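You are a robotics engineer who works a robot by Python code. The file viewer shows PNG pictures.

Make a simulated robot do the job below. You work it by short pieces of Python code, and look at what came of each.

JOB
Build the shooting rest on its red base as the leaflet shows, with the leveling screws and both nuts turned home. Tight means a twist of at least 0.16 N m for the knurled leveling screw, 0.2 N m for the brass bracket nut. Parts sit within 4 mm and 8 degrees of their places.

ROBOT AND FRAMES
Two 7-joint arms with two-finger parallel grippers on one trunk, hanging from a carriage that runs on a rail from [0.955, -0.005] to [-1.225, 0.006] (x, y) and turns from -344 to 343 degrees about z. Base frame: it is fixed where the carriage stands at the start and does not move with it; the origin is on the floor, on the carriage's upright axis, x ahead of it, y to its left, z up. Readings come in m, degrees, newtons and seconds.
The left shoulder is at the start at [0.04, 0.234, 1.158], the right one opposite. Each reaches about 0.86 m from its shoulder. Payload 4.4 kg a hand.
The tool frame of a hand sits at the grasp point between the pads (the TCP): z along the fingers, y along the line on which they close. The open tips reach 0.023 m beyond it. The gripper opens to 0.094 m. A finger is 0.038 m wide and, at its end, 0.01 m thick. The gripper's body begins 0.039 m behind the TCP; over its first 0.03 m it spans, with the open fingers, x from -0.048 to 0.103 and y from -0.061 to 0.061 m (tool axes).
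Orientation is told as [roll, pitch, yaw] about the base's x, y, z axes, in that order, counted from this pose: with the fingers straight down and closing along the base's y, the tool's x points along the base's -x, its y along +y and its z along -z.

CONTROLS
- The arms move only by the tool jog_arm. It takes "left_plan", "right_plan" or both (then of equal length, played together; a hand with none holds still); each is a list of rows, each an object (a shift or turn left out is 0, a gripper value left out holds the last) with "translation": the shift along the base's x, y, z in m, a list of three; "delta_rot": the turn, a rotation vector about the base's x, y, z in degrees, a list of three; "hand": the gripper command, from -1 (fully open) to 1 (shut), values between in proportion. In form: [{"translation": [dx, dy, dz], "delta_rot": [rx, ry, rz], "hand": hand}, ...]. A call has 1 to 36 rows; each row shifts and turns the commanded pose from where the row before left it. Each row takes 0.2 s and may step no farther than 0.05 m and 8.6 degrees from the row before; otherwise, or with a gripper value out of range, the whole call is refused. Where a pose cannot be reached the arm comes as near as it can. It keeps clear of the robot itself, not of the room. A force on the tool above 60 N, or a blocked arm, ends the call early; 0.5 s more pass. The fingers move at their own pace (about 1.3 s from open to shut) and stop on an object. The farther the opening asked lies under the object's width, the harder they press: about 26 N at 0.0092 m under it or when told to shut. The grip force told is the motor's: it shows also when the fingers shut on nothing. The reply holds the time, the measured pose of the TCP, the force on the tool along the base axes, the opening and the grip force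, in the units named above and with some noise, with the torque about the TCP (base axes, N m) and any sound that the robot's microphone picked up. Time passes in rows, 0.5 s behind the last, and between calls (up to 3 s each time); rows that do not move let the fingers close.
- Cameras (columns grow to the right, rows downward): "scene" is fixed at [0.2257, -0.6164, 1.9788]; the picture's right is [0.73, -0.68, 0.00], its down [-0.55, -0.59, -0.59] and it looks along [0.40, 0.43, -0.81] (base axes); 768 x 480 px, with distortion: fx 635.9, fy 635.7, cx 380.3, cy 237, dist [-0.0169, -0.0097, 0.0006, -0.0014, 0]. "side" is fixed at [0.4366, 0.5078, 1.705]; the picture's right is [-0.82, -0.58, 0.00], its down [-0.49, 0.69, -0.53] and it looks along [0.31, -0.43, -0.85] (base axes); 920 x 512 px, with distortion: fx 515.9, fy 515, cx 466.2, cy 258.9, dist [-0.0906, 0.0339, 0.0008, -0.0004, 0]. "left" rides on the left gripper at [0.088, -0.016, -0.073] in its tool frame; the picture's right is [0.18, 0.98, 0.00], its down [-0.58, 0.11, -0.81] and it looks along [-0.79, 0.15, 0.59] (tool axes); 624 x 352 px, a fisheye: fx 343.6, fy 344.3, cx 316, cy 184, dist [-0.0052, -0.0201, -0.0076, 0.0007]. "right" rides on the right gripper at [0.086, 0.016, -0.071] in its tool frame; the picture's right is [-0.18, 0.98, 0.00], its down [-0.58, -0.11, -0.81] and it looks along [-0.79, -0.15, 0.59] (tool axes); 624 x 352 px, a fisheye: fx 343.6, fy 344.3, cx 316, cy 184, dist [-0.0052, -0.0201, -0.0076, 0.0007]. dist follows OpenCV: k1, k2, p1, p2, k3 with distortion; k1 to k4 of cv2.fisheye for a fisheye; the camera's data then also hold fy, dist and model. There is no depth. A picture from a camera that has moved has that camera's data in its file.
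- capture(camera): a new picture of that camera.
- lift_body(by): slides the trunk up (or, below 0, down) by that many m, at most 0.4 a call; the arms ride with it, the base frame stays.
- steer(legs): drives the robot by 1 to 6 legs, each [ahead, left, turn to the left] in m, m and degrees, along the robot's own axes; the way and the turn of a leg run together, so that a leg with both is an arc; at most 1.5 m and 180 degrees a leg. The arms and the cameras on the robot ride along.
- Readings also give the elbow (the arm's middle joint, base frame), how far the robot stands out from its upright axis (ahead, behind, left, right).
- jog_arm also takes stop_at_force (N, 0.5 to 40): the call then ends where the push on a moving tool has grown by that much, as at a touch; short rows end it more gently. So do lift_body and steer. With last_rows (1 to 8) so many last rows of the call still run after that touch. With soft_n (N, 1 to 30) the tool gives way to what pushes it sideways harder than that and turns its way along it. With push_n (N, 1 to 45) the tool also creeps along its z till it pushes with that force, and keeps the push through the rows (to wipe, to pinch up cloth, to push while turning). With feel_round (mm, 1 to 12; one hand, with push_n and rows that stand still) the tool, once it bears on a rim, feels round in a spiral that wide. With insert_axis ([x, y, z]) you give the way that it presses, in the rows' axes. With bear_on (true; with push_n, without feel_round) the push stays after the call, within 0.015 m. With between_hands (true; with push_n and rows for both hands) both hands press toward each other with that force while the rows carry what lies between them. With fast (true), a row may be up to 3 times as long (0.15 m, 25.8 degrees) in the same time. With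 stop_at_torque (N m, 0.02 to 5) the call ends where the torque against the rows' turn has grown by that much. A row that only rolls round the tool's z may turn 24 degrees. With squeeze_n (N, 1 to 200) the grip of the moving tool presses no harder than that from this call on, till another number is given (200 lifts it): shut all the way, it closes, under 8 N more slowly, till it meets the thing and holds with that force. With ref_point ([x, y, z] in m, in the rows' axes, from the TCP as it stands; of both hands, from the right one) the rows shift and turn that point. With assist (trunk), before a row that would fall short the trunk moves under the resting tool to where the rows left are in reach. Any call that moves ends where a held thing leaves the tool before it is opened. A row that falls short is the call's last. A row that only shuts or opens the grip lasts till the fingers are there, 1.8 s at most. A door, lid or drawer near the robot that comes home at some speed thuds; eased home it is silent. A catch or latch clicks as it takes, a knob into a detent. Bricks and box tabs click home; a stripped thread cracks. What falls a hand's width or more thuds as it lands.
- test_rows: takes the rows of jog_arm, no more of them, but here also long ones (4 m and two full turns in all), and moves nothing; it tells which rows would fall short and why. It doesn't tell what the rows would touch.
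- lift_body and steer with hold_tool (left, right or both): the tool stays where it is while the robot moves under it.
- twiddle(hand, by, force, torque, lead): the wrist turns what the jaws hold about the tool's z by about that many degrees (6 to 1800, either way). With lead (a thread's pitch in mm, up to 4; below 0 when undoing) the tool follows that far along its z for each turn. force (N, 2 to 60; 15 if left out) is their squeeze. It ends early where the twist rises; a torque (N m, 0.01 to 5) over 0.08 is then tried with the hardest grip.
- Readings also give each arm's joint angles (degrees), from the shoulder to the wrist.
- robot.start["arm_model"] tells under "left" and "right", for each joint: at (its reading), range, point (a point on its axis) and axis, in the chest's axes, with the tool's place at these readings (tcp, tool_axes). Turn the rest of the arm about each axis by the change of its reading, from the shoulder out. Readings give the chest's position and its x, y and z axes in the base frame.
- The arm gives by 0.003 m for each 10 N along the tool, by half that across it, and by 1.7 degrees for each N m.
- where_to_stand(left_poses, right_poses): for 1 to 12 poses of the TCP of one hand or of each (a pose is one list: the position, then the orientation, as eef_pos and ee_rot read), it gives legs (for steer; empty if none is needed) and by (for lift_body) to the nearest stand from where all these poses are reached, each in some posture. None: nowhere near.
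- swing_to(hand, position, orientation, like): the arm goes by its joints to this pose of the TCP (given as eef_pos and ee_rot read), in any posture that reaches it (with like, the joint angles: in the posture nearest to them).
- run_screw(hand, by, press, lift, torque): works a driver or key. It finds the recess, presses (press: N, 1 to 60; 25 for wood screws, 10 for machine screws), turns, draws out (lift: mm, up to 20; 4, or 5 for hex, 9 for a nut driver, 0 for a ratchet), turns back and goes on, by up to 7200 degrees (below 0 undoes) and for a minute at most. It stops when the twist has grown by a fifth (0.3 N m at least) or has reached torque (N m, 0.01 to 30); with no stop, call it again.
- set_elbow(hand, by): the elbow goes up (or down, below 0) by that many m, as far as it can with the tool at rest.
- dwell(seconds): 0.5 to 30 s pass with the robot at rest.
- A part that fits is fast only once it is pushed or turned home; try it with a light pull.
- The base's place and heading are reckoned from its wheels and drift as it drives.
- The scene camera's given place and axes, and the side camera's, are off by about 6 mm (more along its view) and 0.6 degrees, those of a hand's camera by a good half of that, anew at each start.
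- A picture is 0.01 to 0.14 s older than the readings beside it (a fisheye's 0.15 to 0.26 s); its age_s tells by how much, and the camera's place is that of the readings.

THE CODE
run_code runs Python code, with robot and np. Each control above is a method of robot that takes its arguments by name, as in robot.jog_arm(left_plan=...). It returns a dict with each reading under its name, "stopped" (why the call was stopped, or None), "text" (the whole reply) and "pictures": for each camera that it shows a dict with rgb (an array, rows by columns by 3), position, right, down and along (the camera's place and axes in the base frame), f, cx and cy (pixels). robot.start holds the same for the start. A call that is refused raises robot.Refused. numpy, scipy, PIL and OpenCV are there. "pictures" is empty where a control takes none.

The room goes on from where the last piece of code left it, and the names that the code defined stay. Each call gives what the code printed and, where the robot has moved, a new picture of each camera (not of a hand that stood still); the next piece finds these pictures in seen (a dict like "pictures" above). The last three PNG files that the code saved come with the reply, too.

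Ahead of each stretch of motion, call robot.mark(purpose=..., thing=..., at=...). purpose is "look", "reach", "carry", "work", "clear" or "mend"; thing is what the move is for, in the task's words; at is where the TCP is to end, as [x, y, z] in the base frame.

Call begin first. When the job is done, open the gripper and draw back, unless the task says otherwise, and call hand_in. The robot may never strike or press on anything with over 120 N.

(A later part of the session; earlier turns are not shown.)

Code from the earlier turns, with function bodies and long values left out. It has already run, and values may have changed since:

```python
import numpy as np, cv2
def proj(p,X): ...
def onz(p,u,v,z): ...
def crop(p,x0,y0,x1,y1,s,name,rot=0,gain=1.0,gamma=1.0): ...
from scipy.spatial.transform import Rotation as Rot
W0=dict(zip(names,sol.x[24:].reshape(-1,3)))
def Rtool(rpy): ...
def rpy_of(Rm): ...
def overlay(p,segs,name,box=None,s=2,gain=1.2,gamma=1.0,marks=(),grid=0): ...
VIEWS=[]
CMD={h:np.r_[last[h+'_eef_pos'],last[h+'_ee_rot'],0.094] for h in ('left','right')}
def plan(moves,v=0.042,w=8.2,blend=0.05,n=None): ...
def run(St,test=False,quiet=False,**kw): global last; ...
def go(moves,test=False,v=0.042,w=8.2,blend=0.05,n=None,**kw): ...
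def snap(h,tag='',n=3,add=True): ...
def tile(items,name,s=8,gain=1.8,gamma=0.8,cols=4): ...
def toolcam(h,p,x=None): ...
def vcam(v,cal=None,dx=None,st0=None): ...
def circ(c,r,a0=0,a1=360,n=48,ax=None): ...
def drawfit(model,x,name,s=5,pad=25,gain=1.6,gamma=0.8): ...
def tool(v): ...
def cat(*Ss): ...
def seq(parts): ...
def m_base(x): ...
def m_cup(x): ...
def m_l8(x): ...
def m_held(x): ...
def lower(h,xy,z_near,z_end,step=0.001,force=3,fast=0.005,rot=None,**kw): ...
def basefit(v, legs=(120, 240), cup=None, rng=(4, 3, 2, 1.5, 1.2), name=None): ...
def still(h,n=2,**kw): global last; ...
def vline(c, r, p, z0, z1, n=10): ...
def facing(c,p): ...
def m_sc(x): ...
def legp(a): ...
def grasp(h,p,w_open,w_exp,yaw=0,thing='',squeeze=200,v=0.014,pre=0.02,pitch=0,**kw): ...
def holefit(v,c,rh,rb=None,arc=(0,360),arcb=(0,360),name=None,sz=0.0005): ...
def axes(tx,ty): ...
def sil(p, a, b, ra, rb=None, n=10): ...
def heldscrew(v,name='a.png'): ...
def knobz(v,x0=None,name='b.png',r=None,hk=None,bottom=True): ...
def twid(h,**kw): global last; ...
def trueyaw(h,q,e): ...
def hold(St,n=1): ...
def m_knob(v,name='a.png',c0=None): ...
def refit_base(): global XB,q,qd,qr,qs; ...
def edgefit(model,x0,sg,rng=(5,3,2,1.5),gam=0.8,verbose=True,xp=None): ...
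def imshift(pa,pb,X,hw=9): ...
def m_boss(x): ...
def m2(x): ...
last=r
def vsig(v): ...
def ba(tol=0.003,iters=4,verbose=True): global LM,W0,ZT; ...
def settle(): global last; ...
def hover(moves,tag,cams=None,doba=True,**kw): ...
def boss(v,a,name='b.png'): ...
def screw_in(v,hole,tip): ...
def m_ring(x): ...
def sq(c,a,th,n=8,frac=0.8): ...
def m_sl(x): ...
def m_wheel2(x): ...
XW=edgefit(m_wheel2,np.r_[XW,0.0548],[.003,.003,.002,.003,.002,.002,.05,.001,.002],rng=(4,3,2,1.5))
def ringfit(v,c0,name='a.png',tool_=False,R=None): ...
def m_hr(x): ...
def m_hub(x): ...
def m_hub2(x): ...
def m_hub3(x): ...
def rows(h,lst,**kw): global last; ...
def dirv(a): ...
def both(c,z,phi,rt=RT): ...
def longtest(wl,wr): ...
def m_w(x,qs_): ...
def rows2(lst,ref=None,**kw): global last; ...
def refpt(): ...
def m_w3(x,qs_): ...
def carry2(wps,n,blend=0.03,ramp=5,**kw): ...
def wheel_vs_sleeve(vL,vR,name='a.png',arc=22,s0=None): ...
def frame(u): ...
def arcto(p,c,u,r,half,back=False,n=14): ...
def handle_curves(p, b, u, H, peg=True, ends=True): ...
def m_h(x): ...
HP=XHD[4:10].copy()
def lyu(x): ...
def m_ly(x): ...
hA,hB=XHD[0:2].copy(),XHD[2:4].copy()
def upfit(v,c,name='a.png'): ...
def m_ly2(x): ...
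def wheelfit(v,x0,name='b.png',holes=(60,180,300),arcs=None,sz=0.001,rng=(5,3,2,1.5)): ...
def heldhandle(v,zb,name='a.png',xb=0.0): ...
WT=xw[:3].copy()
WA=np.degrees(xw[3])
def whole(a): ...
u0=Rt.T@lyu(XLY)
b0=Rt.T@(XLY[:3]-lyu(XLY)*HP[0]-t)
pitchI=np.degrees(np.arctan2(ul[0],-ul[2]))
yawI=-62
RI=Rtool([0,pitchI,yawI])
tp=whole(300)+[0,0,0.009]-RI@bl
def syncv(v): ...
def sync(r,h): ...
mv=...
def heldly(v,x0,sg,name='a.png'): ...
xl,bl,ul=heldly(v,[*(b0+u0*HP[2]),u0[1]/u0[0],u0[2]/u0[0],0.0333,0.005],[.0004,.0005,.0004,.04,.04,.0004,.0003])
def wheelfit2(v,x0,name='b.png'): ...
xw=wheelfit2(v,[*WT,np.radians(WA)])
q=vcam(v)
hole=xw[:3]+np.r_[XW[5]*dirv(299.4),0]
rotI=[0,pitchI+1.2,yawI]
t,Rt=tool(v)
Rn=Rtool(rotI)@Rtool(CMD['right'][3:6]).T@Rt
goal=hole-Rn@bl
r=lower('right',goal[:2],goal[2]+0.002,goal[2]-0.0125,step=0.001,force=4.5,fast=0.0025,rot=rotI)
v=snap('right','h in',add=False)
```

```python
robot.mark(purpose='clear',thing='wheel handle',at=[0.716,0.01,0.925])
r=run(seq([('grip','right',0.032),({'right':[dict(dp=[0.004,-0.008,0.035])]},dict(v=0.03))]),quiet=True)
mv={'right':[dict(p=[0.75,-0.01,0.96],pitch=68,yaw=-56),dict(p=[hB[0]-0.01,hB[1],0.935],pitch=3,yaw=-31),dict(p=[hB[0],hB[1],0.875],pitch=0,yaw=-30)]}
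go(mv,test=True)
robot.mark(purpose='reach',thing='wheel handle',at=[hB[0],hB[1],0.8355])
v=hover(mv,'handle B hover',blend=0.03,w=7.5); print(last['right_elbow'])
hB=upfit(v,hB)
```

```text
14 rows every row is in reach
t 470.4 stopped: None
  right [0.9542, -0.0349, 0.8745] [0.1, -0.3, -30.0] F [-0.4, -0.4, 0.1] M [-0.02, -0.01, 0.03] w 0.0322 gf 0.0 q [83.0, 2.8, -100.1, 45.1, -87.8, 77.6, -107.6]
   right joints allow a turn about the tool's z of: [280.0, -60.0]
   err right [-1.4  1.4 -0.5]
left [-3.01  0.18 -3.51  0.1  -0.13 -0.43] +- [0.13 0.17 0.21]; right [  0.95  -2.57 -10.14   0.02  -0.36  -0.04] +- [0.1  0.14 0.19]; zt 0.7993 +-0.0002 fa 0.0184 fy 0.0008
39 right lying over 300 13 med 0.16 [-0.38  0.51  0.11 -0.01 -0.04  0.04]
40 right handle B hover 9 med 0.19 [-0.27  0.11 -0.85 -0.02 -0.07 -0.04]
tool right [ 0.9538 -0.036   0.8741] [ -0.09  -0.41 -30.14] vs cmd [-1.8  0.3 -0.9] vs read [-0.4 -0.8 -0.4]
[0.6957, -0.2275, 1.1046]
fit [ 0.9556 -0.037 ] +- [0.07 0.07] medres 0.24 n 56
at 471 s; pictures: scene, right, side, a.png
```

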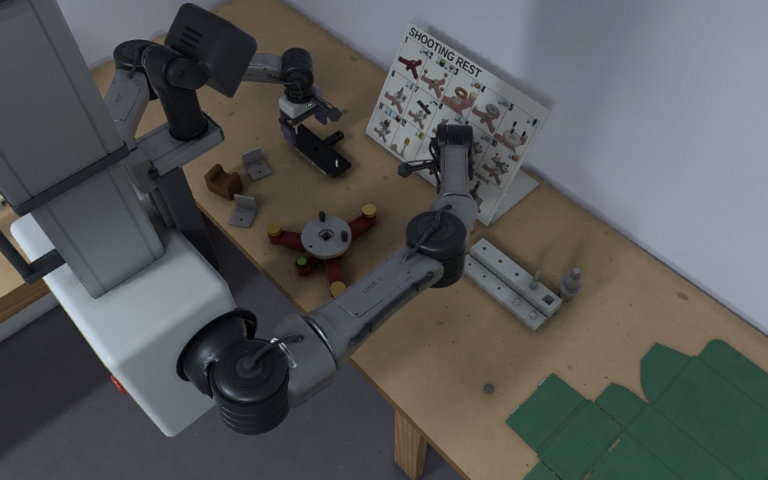

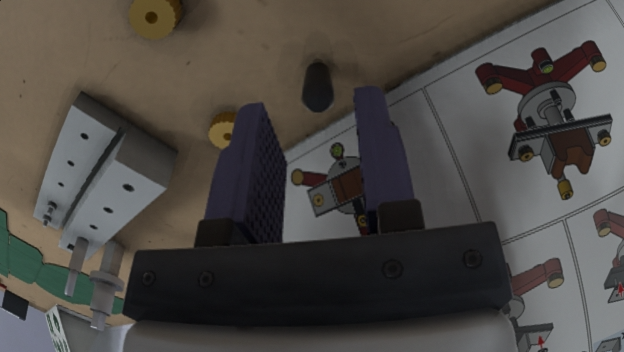

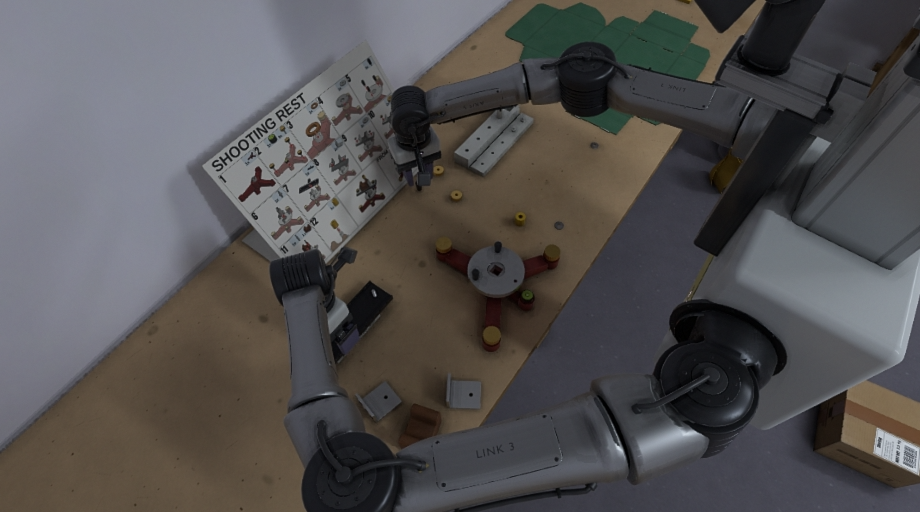

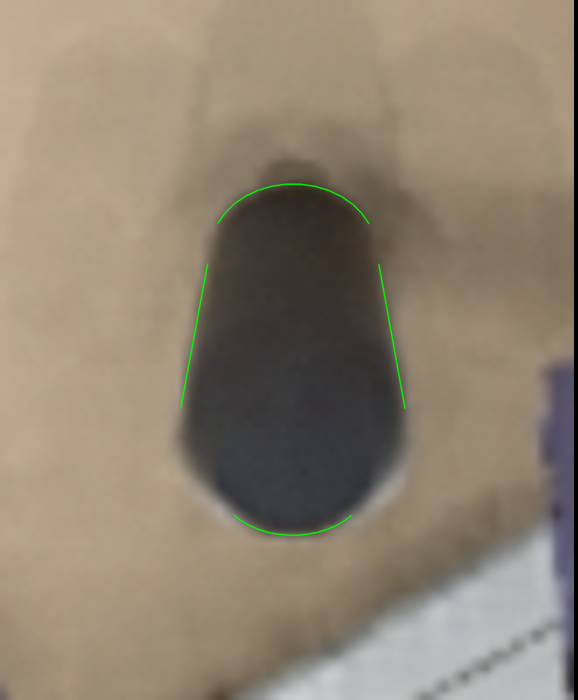

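```python
crop(v['p'],460,20,624,220,5,'c.png',rot=200,gain=1.8,gamma=0.8)
def hover(moves,tag,cams=None,doba=True,tail=(),**kw):
    pk={k:kw.pop(k) for k in ('v','w','blend','n') if k in kw}
    St=plan(moves,**pk)
    for dz in tail:
        for h in St: s=St[h][-1].copy(); s[2]-=dz if (cams is None or h in cams) else 0; St[h]=np.vstack([St[h],s])
    r=run(St,**kw); settle()
    vs=[snap(h,tag) for h in (cams or moves)]
    if doba: ba(0.003,iters=2,verbose=False); ba(0.002,iters=3,verbose=False)
    for v_ in vs: print('view',[i for i,w_ in enumerate(VIEWS) if w_ is v_][0],(v_['dx'][:3]*1e3).round(1),end=' '); syncv(v_)
    return vs[0] if len(vs)==1 else vs
TAIL=(0.004,0.003,0.002,0.001)
hp=whole(180)
if grasp('right',[hB[0],hB[1],0.8355],0.028,0.014,yaw=-30,thing='wheel handle',pre=0.025):
    robot.mark(purpose='carry',thing='wheel handle',at=[hp[0],hp[1],0.892])
    v=hover({'right':[dict(z=0.945),dict(p=[hp[0],hp[1],0.96]),dict(z=0.918)]},'handle over 180',blend=0.035,v=0.036,tail=TAIL)
    hole=holefit(v,hp,XW[7],sz=2e-4,name='b.png')
    xh_=heldhandle(v,0.0362); t,Rt=tool(v); print(((t+Rt@xh_[:3]-hole)*1e3).round(2))
```

```text
t 473.0 stopped: None
  right [0.9569, -0.0361, 0.8358] [0.1, 0.2, -30.1] F [0.2, -0.1, 0.5] M [0.02, 0.02, -0.02] w 0.014 gf 26.2 q [79.3, 0.3, -100.5, 38.6, -88.3, 75.0, -111.2]
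   right joints allow a turn about the tool's z of: [280.0, -60.0]
   err right [1.3 0.9 0.3]
grasp ok True
t 477.1 stopped: None
  right [0.6388, 0.0693, 0.9084] [0.2, 0.2, -30.1] F [-0.1, -0.4, 0.7] M [0.0, -0.01, 0.0] w 0.0139 gf 26.0 q [90.2, 5.3, -104.2, 111.7, -95.1, 76.5, -43.3]
   right joints allow a turn about the tool's z of: [220.0, -120.0]
   err right [-0.2 -1.4  0.4]
view 41 [-0.3  0.4 -1.1] tool right [0.6402 0.0701 0.9069] [  0.07   0.14 -30.15] vs cmd [ 1.2 -0.6 -1.1] vs read [ 1.5  0.8 -1.5]
fit [0.64   0.0704 0.865 ] +- [0.16 0.15 0.2 ] medres 0.25 n 36
fit [-0.0005 -0.0005  0.0363  0.005   0.0302] +- [ 0.33  0.22  0.45 11.95 13.09] medres 0.30 n 66
tilt [0.3 1.7] peg world [0.6403 0.0695 0.8705]
[ 0.24 -0.89  5.52]
at 478 s; pictures: scene, right, side, c.png, b.png, a.png
```

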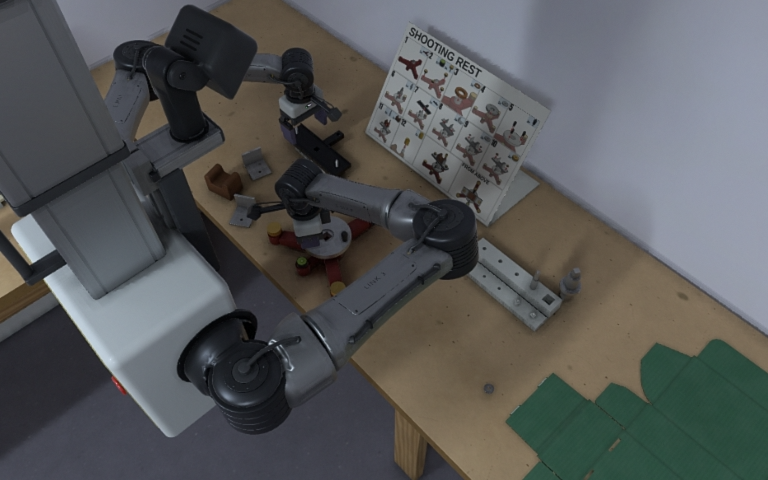

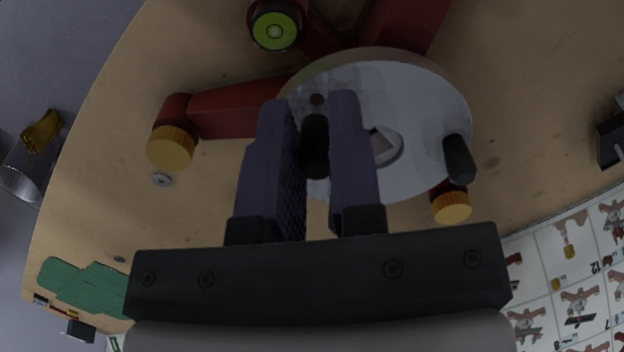

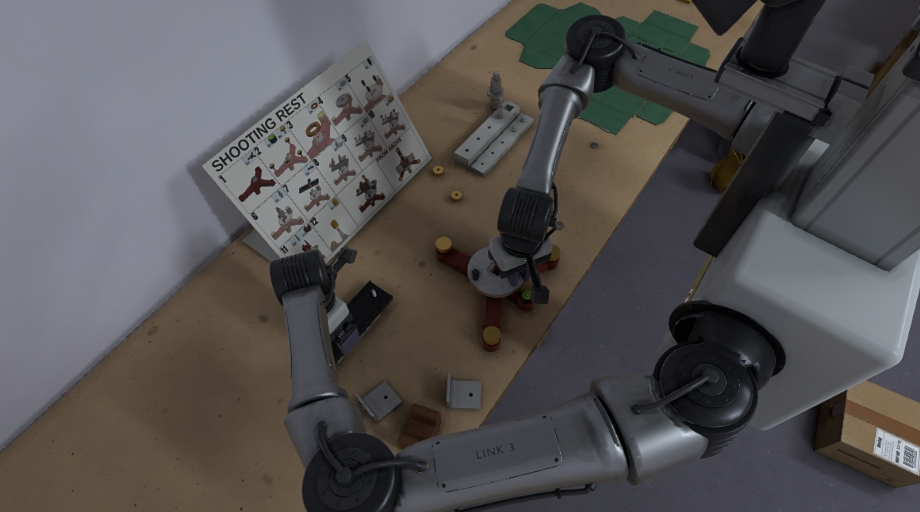

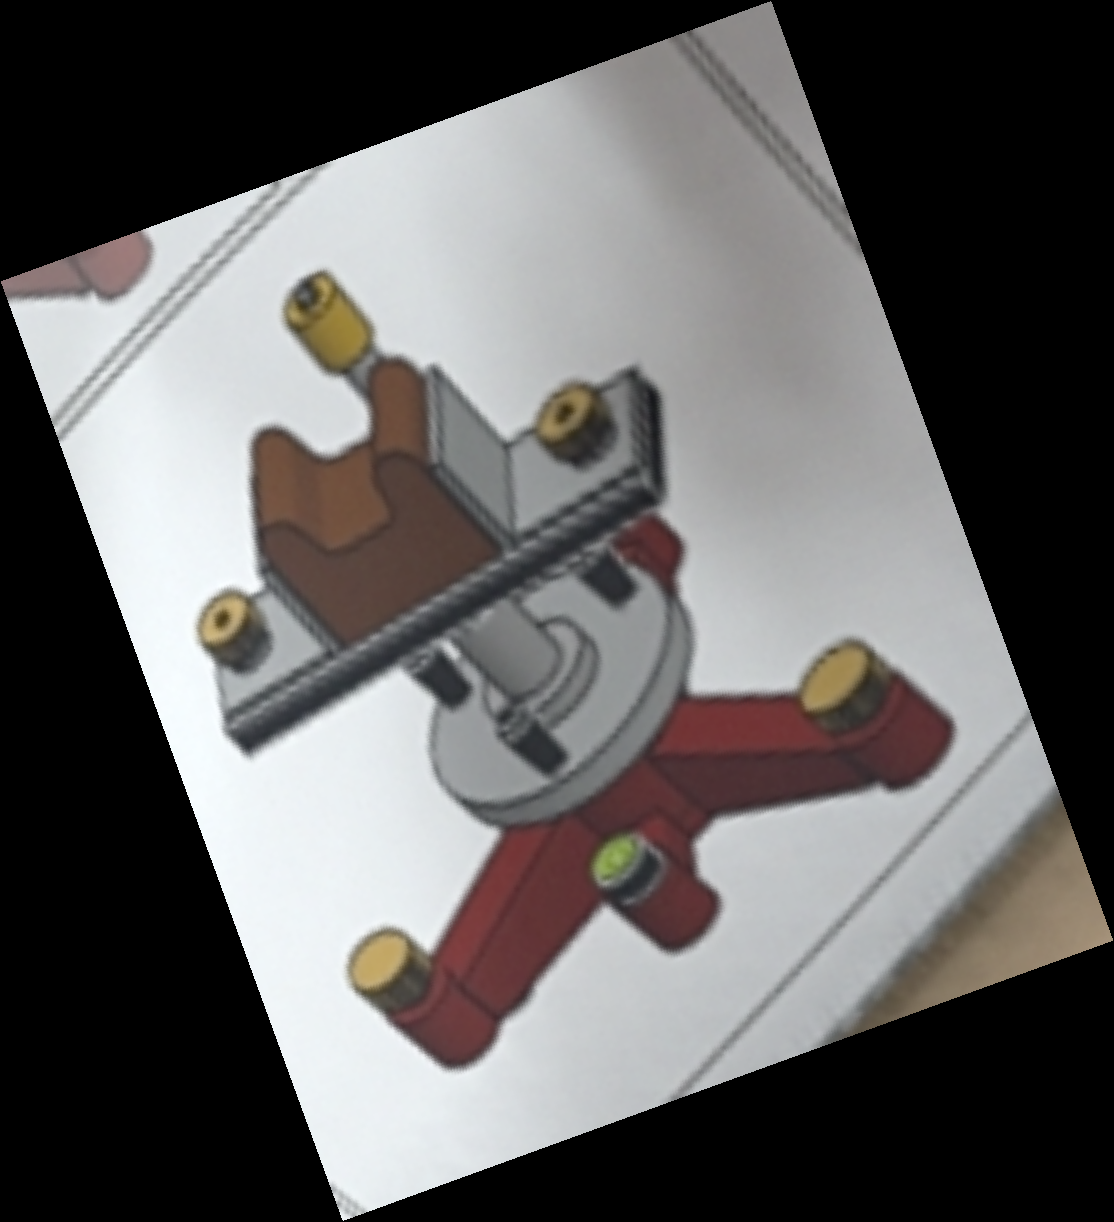

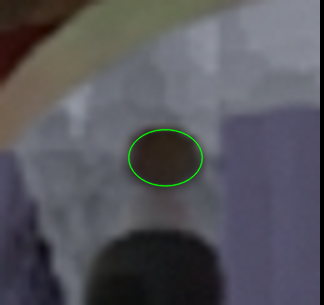

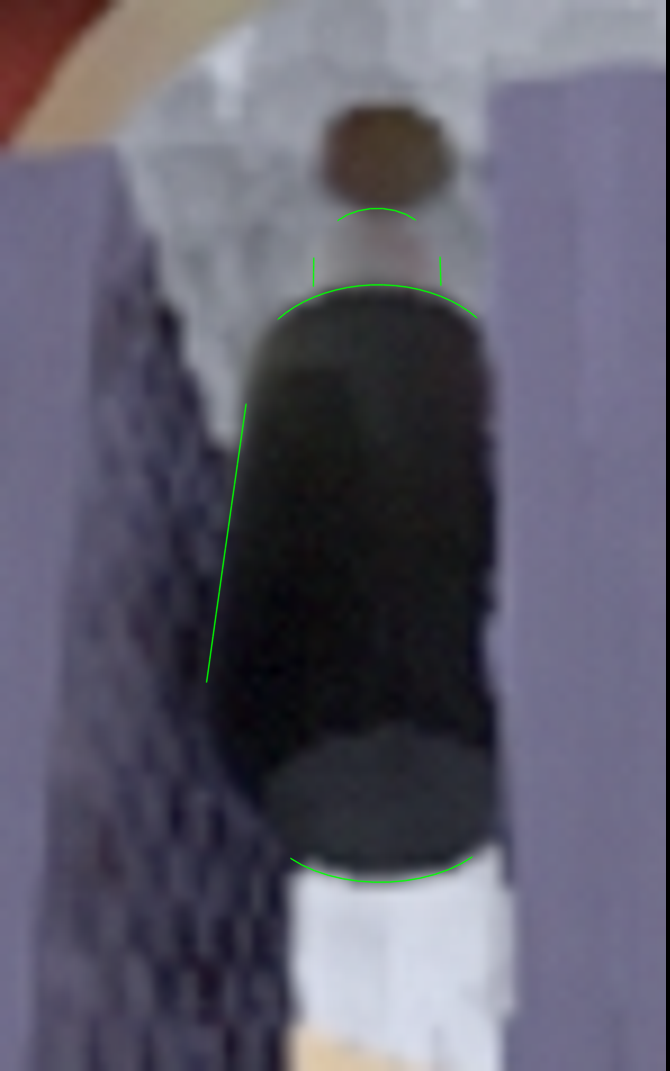

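```python
HP[4]=0.0333
c=CMD['right']; z0=c[2]-0.0055
r=lower('right',c[:2]+[-0.0004,0.0009],z0+0.002,z0-0.0125,step=0.001,force=5,fast=0.0018)
print('depth',z0-r['right_eef_pos'][2])
if 'snap' not in r['text']:
    settle(); v=snap('right','h in',add=False); crop(v['p'],260,50,400,190,5,'a.png',gain=2,gamma=0.7)
q=vcam(VIEWS[40]); print(W0['ramtop'])
tile([(VIEWS[40]['p'],50,230,100,110),(VIEWS[7]['p'],180,70,100,110),(VIEWS[30]['p'],10,235,100,110),(VIEWS[3]['p'],230,150,100,110)],'b.png',s=4.5,cols=4,gain=1.8)
```

```text
t 481.2 stopped: stopped in row 15 (right hand): the force on the tool changed by as much as was asked; the commanded pose now lies on the row's line, as far along as the tool got
  right [0.641, 0.0712, 0.8923] [0.2, 0.3, -30.2] F [-1.1, -0.6, 0.4] M [0.05, 0.02, 0.03] w 0.0139 gf 26.1 q [88.7, 4.9, -105.4, 110.8, -96.8, 75.6, -43.3]
   right joints allow a turn about the tool's z of: [230.0, -130.0] | heard: snap | stopped in row 15 (right hand): the force on the tool changed by as much as was asked; the commanded pose now lies on the row's line, as far along as the tool got
   err right [1.2 0.2 3.4]
   synced right
depth 0.009061059343907885
[ 0.97170717 -0.36648649  0.9042291 ]
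at 481 s; pictures: scene, right, side, b.png
```

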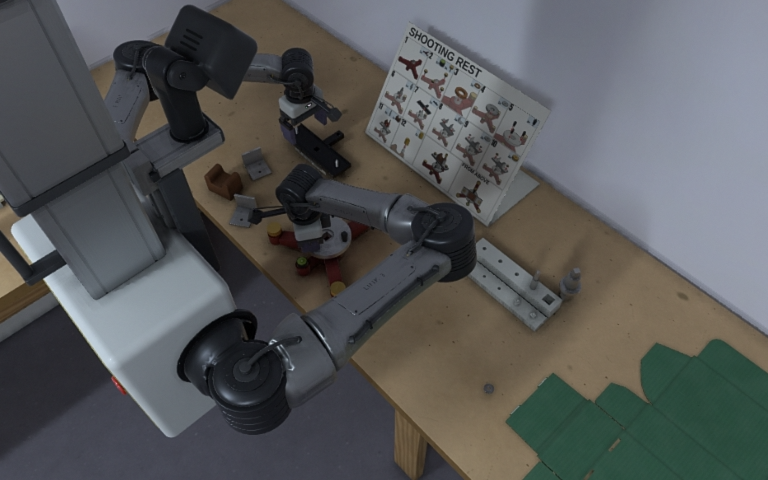

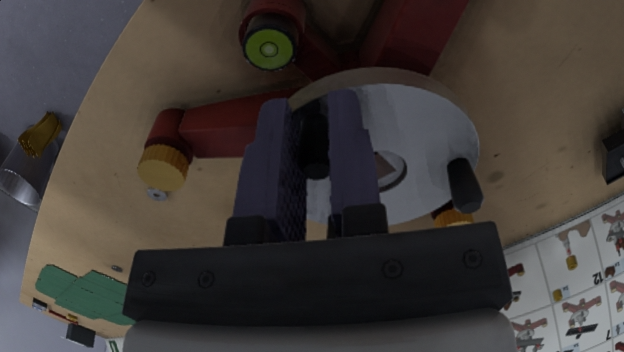

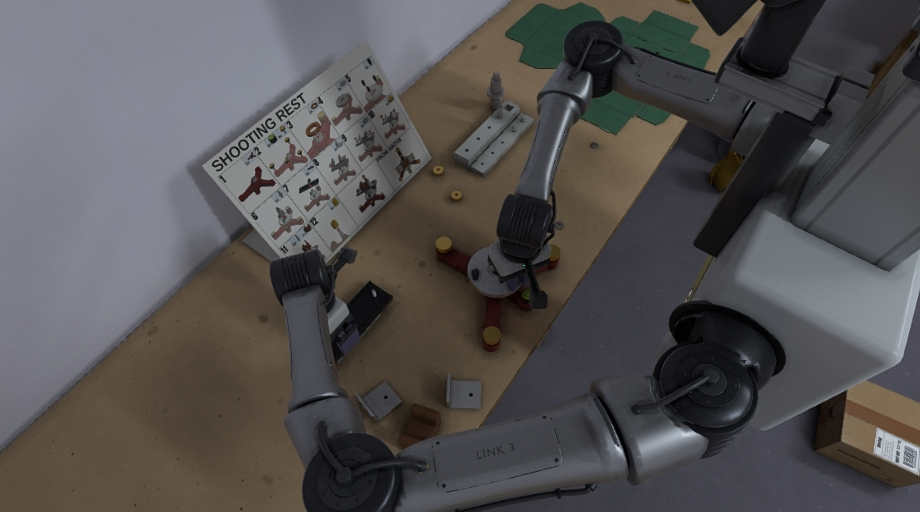

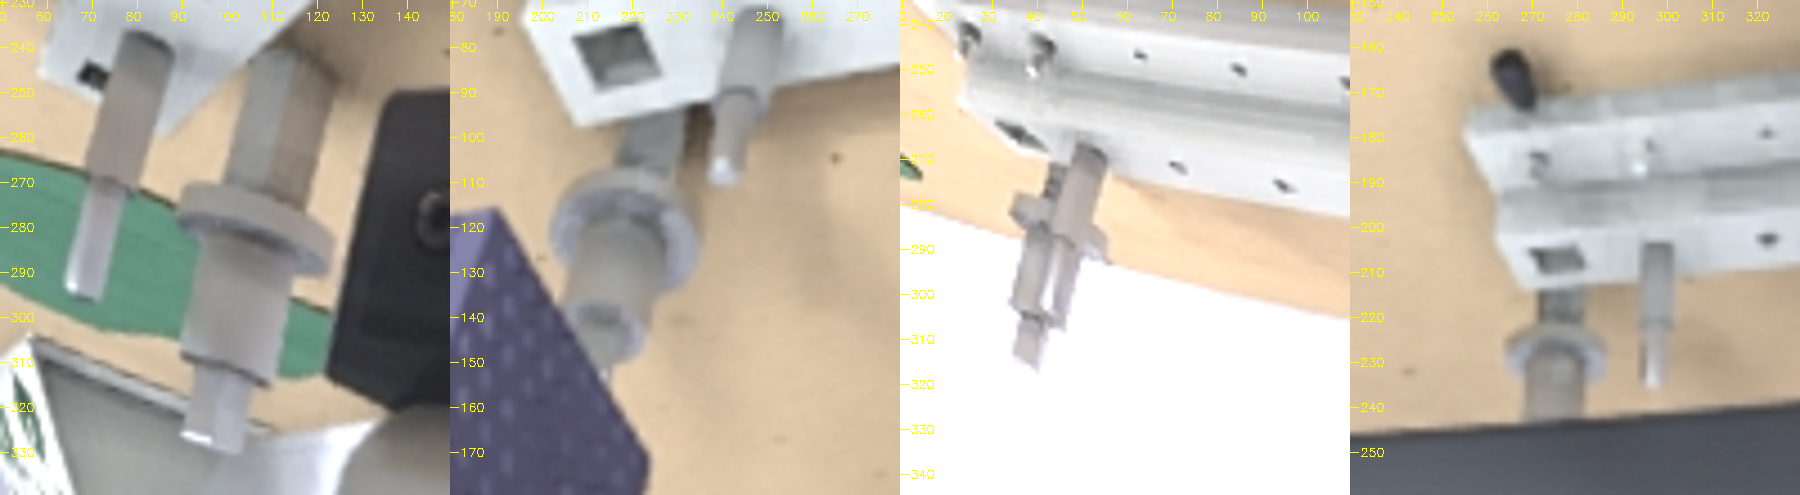

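```python
robot.mark(purpose='clear',thing='wheel handle',at=[0.641,0.07,0.93])
r=run(seq([('grip','right',0.034),({'right':[dict(z=0.93,roll=0,pitch=0)]},dict(v=0.03))]),quiet=True)
rt=W0['ramtop']
mv={'right':[dict(p=[0.67,0.02,0.965],yaw=-36),dict(p=[rt[0]-0.02,rt[1]+0.02,0.99],yaw=-88),dict(p=[rt[0],rt[1],0.948],yaw=-90)]}
go(mv,test=True)
robot.mark(purpose='reach',thing='ram',at=[rt[0],rt[1],0.913])
v=hover(mv,'ram hover',blend=0.035); vRam=v
crop(v['p'],240,0,400,160,6.5,'a.png',gain=1.7,gamma=0.8)
```

```text
16 rows every row is in reach
t 486.6 stopped: None
  right [0.972, -0.3676, 0.9462] [-0.1, 0.0, -89.6] F [0.5, -0.8, -0.9] M [-0.01, 0.03, 0.01] w 0.0339 gf 0.1 q [90.1, 33.6, -100.4, 49.2, -83.0, 82.3, -75.7]
   right joints allow a turn about the tool's z of: [250.0, -90.0]
   err right [ 0.3 -1.1 -1.8]
view 42 [-0.3  0.   0.6] tool right [ 0.9722 -0.3667  0.9465] [ -0.07  -0.03 -89.6 ] vs cmd [ 0.5 -0.2 -1.5] vs read [0.1 1.2 0.1]
at 487 s; pictures: scene, right, side, a.png
```

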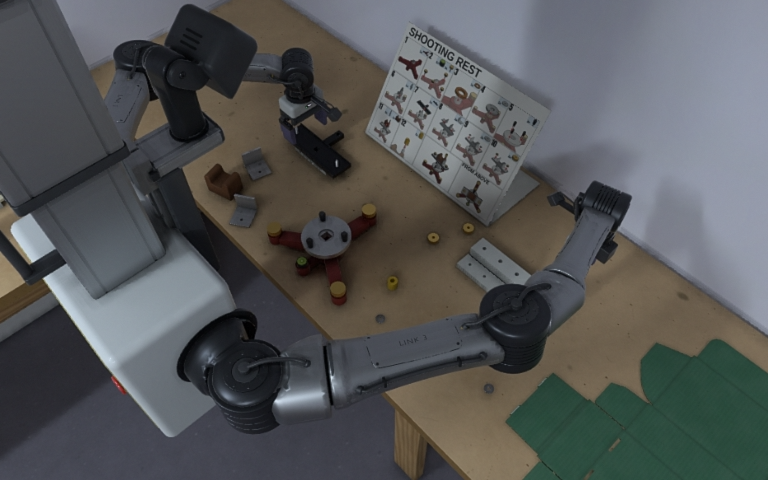

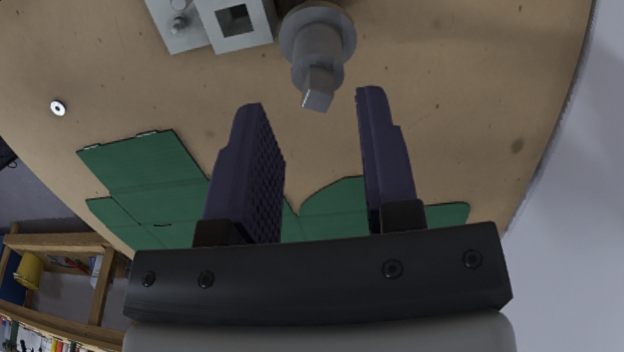

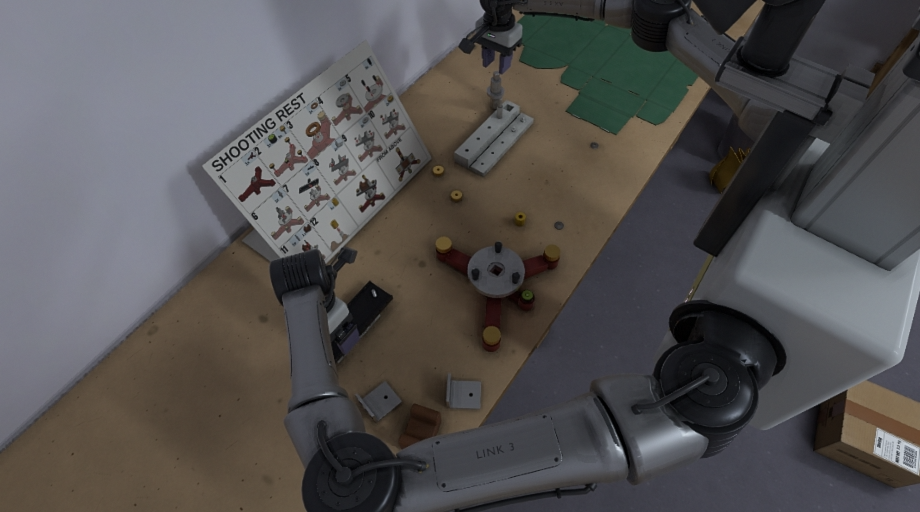

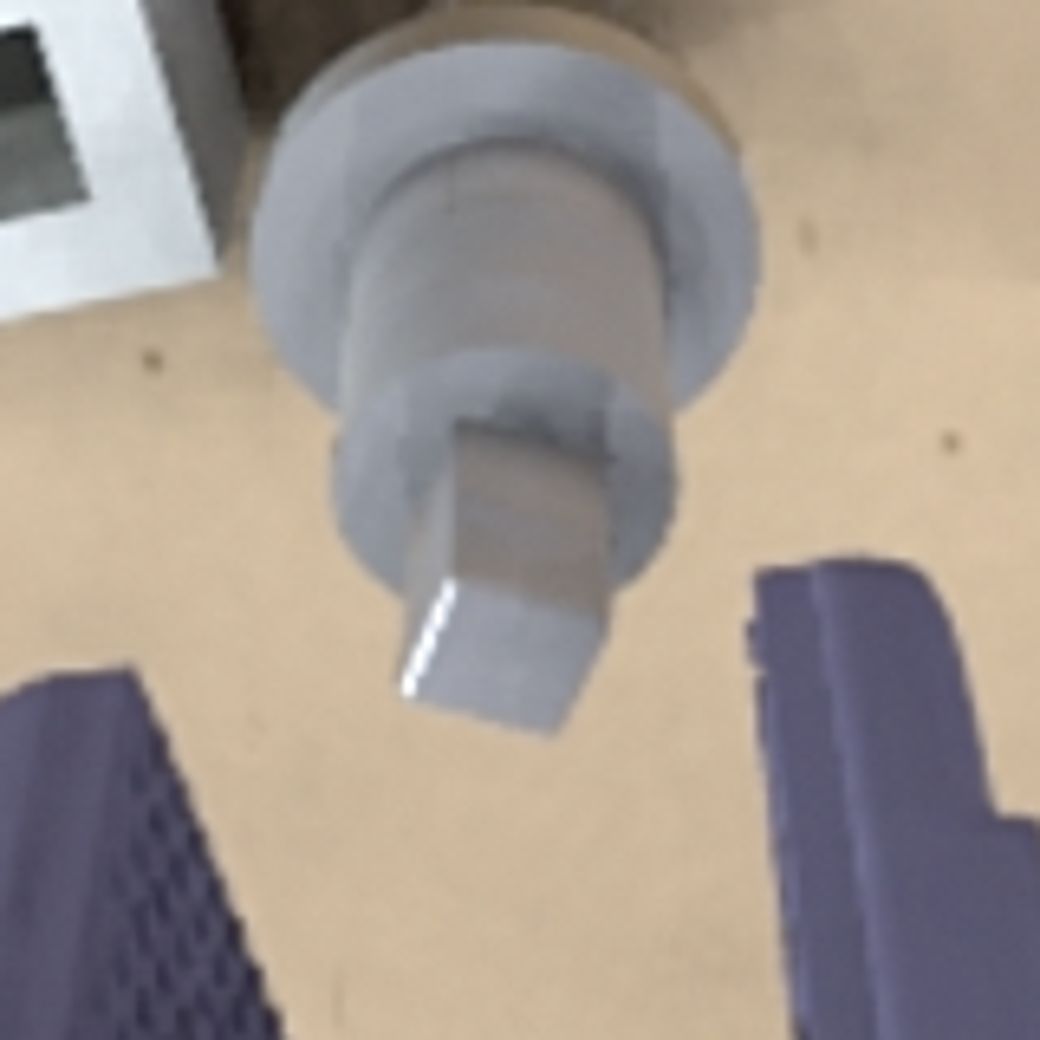

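```python
print(TAIL)
from PIL import Image
Image.fromarray(np.clip(vRam['p']['rgb'],0,255).astype(np.uint8)).resize((1248,704),Image.LANCZOS).save('ram.png')
crop(vRam['p'],240,0,400,160,6.5,'ramc.png')
```

```text
(0.004, 0.003, 0.002, 0.001)
at 487 s; pictures: ram.png, ramc.png
```

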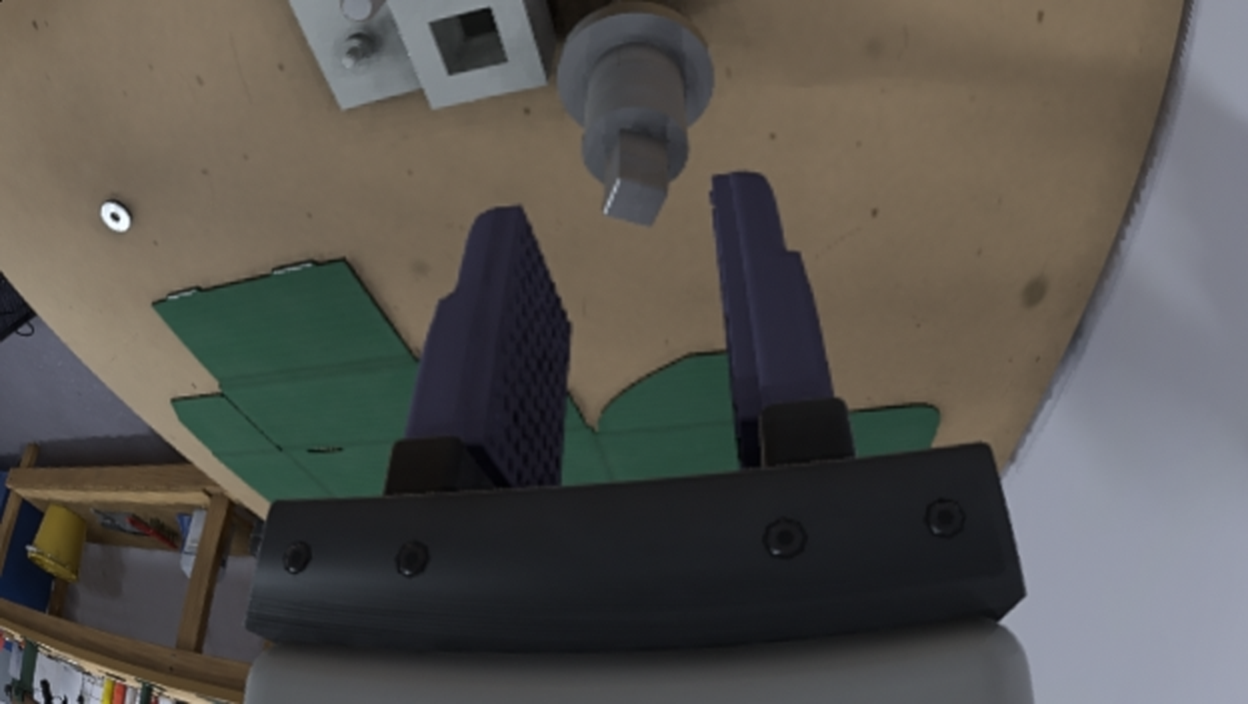

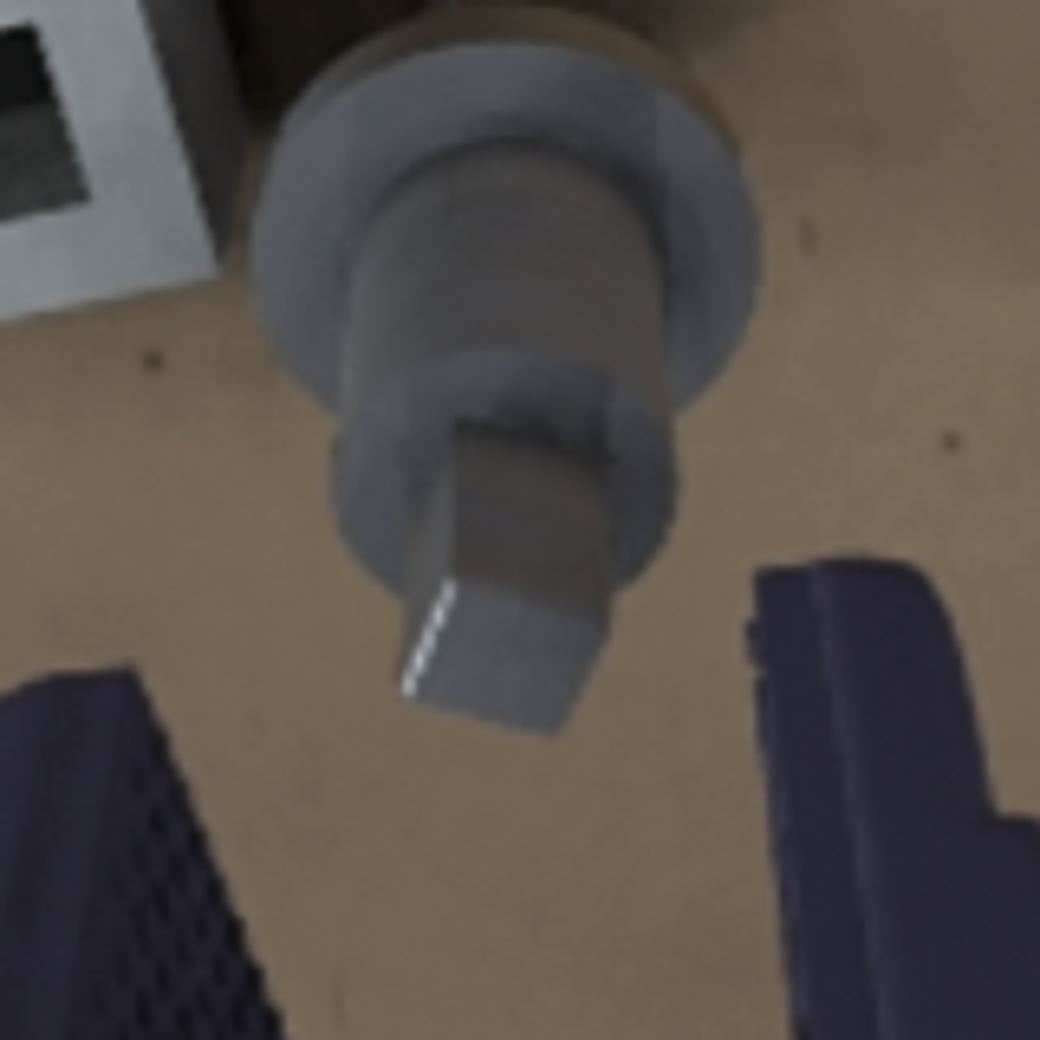

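```python
q=vcam(vRam)
cs=np.array([(452,578),(607,618),(555,738),(402,697)])/6.5+[240,0]-0.5+0.5/6.5
P=np.array([onz(q,u,v,0.9042) for u,v in cs]); print(P.round(4), P.mean(0).round(4))
for i in range(4):
    d=P[(i+1)%4]-P[i]; print(np.linalg.norm(d).round(4), np.degrees(np.arctan2(d[1],d[0])).round(1))
qs=vcam(VIEWS[4]); qd=vcam(VIEWS[5])
def mram(x,cams=None):
    cx,cy,zt,a,th,zb,rb,zc,rc=x
    o=[]
    for c in sq([cx,cy,zt],a,th,n=10,frac=0.8): o.append((q,c))
    u=np.array([0,0,1.])
    o.append((q,circ([cx,cy,zb],rb,facing([cx,cy],q)-130,facing([cx,cy],q)+130,30)))
    o.append((q,circ([cx,cy,zc],rc,facing([cx,cy],q)-125,facing([cx,cy],q)+125,40)))
    o+=sil(q,[cx,cy,zc+0.004],[cx,cy,zb-0.002],rb)
    o.append(arcto(q,np.array([cx,cy,zc]),u,rb,70))
    Rz=Rot.from_rotvec([0,0,th]).as_matrix()
    return o
th0=np.radians(np.degrees(np.arctan2(*(P[1]-P[0])[1::-1]))%90)
x0=[P.mean(0)[0],P.mean(0)[1],0.9042,0.007,th0,0.887,0.013,0.854,0.021]
xr=edgefit(mram,x0,[.002,.002,.0005,.001,0.1,.003,.002,.003,.002],rng=(4,3,2,1.5))
print(np.degrees(xr[4]))
drawfit(mram,xr,'fit.png',s=7)
```

```text
[[ 0.9702 -0.3604  0.9042]
 [ 0.9797 -0.3655  0.9042]
 [ 0.9745 -0.3757  0.9042]
 [ 0.9647 -0.37    0.9042]] [ 0.9723 -0.3679  0.9042]
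0.0109 -28.4
0.0114 -117.2
0.0113 149.9
0.0111 60.5
fit [ 0.9722 -0.3677  0.9044  0.0059  1.0565  0.8846  0.013   0.8507  0.022 ] +- [ 0.08  0.39  0.47  0.06 18.19  0.59  0.07  0.71  0.1 ] medres 0.19 n 140
60.534289274061884
at 487 s; pictures: fit.png
```

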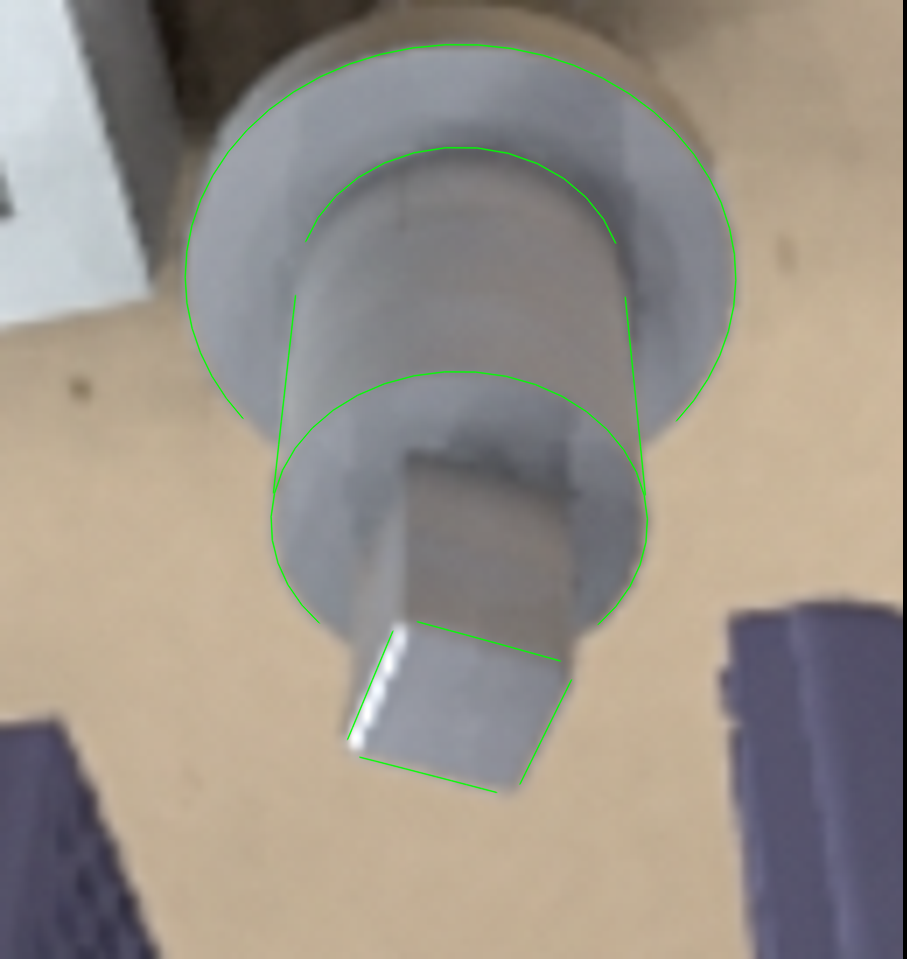

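```python
RAM=dict(xy=xr[:2].copy(),yaw=-119.5)
ok=grasp('right',[xr[0],xr[1],0.9095],0.028,0.012,yaw=-119.5,thing='ram',v=0.014,pre=0.018)
settle(); vRg=snap('right','ramgrip',add=False)
crop(vRg['p'],220,0,420,240,4,'c.png',gain=1.5,gamma=0.85)
SL=np.array([0.6821,0.0699])
go({'right':[dict(z=1.03),dict(p=[SL[0],SL[1],1.03],yaw=-90),dict(z=0.995)]},test=True,blend=0.025)
```

```text
t 489.6 stopped: None
  right [0.97, -0.3663, 0.9115] [0.2, -0.2, -119.5] F [0.4, -0.1, 0.1] M [-0.02, 0.01, 0.02] w 0.0118 gf 26.1 q [87.2, 33.4, -101.1, 49.0, -83.7, 78.8, -45.6]
   right joints allow a turn about the tool's z of: [220.0, -120.0]
   err right [-2.2  1.4  2. ]
grasp ok True
18 rows every row is in reach
at 490 s; pictures: scene, right, side, c.png
```

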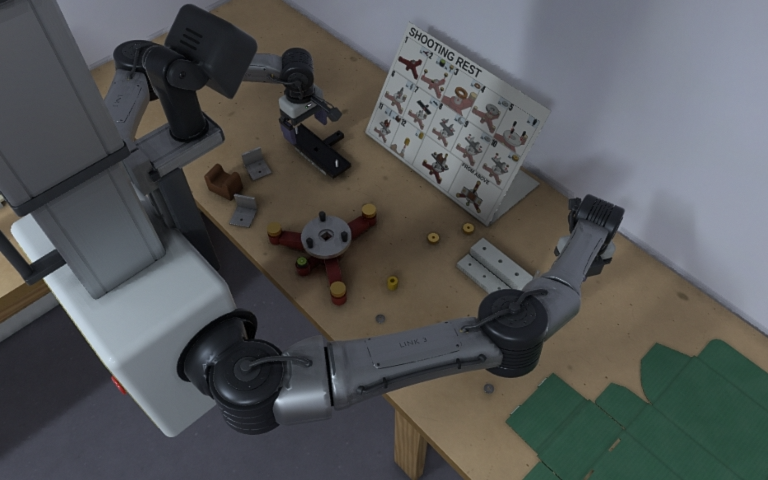

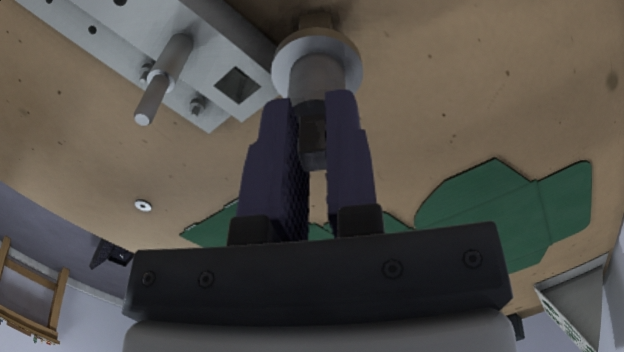

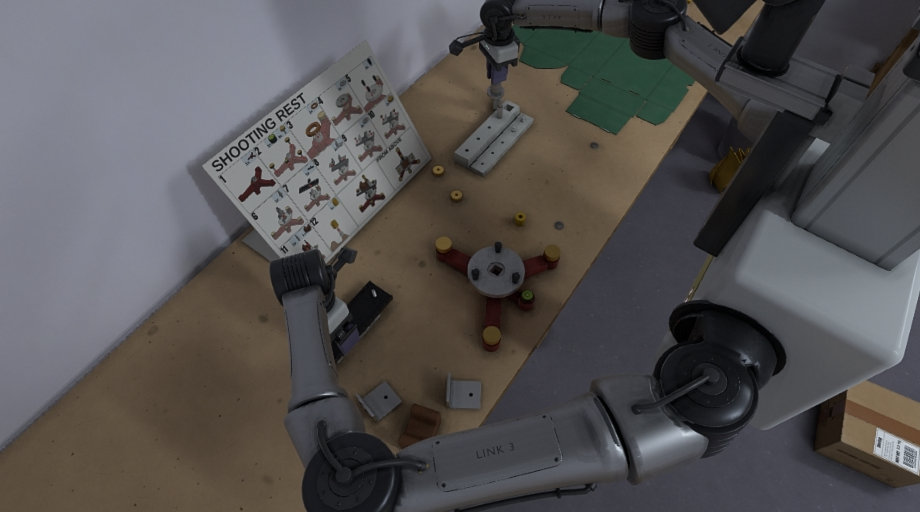

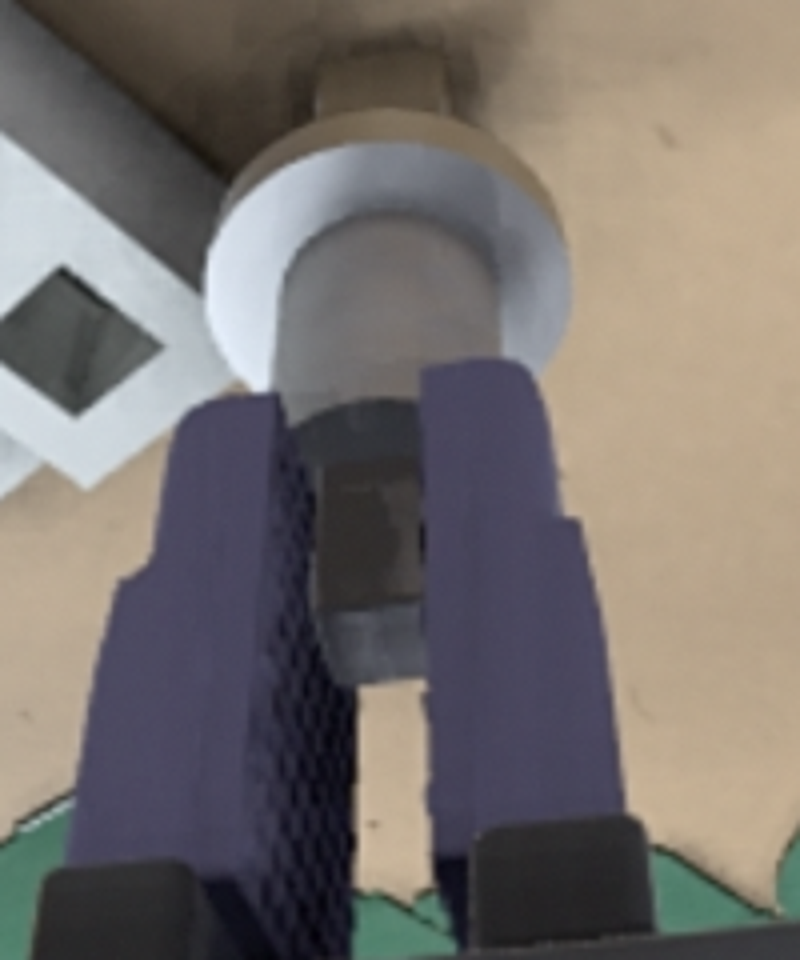

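```python
robot.mark(purpose='carry',thing='ram',at=[0.6821,0.0699,0.93])
vRh=hover({'right':[dict(z=1.035),dict(p=[SL[0],SL[1],1.035],yaw=-90),dict(z=0.994)]},'ramhover',tail=TAIL,blend=0.025,v=0.036)
crop(vRh['p'],220,0,420,240,4,'c.png',gain=1.5,gamma=0.85)
```

```text
t 495.5 stopped: None
  right [0.6812, 0.0696, 0.9861] [0.1, 0.1, -90.3] F [-0.2, 1.1, -4.0] M [0.01, -0.01, 0.0] w 0.0117 gf 25.5 q [98.9, 6.7, -99.8, 106.9, -84.1, 79.1, 8.7]
   right joints allow a turn about the tool's z of: [200.0, -180.0]
   err right [-0.9 -0.3  2.1]
view 43 [-0.4 -0.2  0.1] tool right [0.6805 0.0696 0.9851] [  0.06  -0.02 -90.26] vs cmd [-1.6 -0.3  1.1] vs read [-0.7  0.1 -1.1]
at 496 s; pictures: scene, right, side, c.png
```

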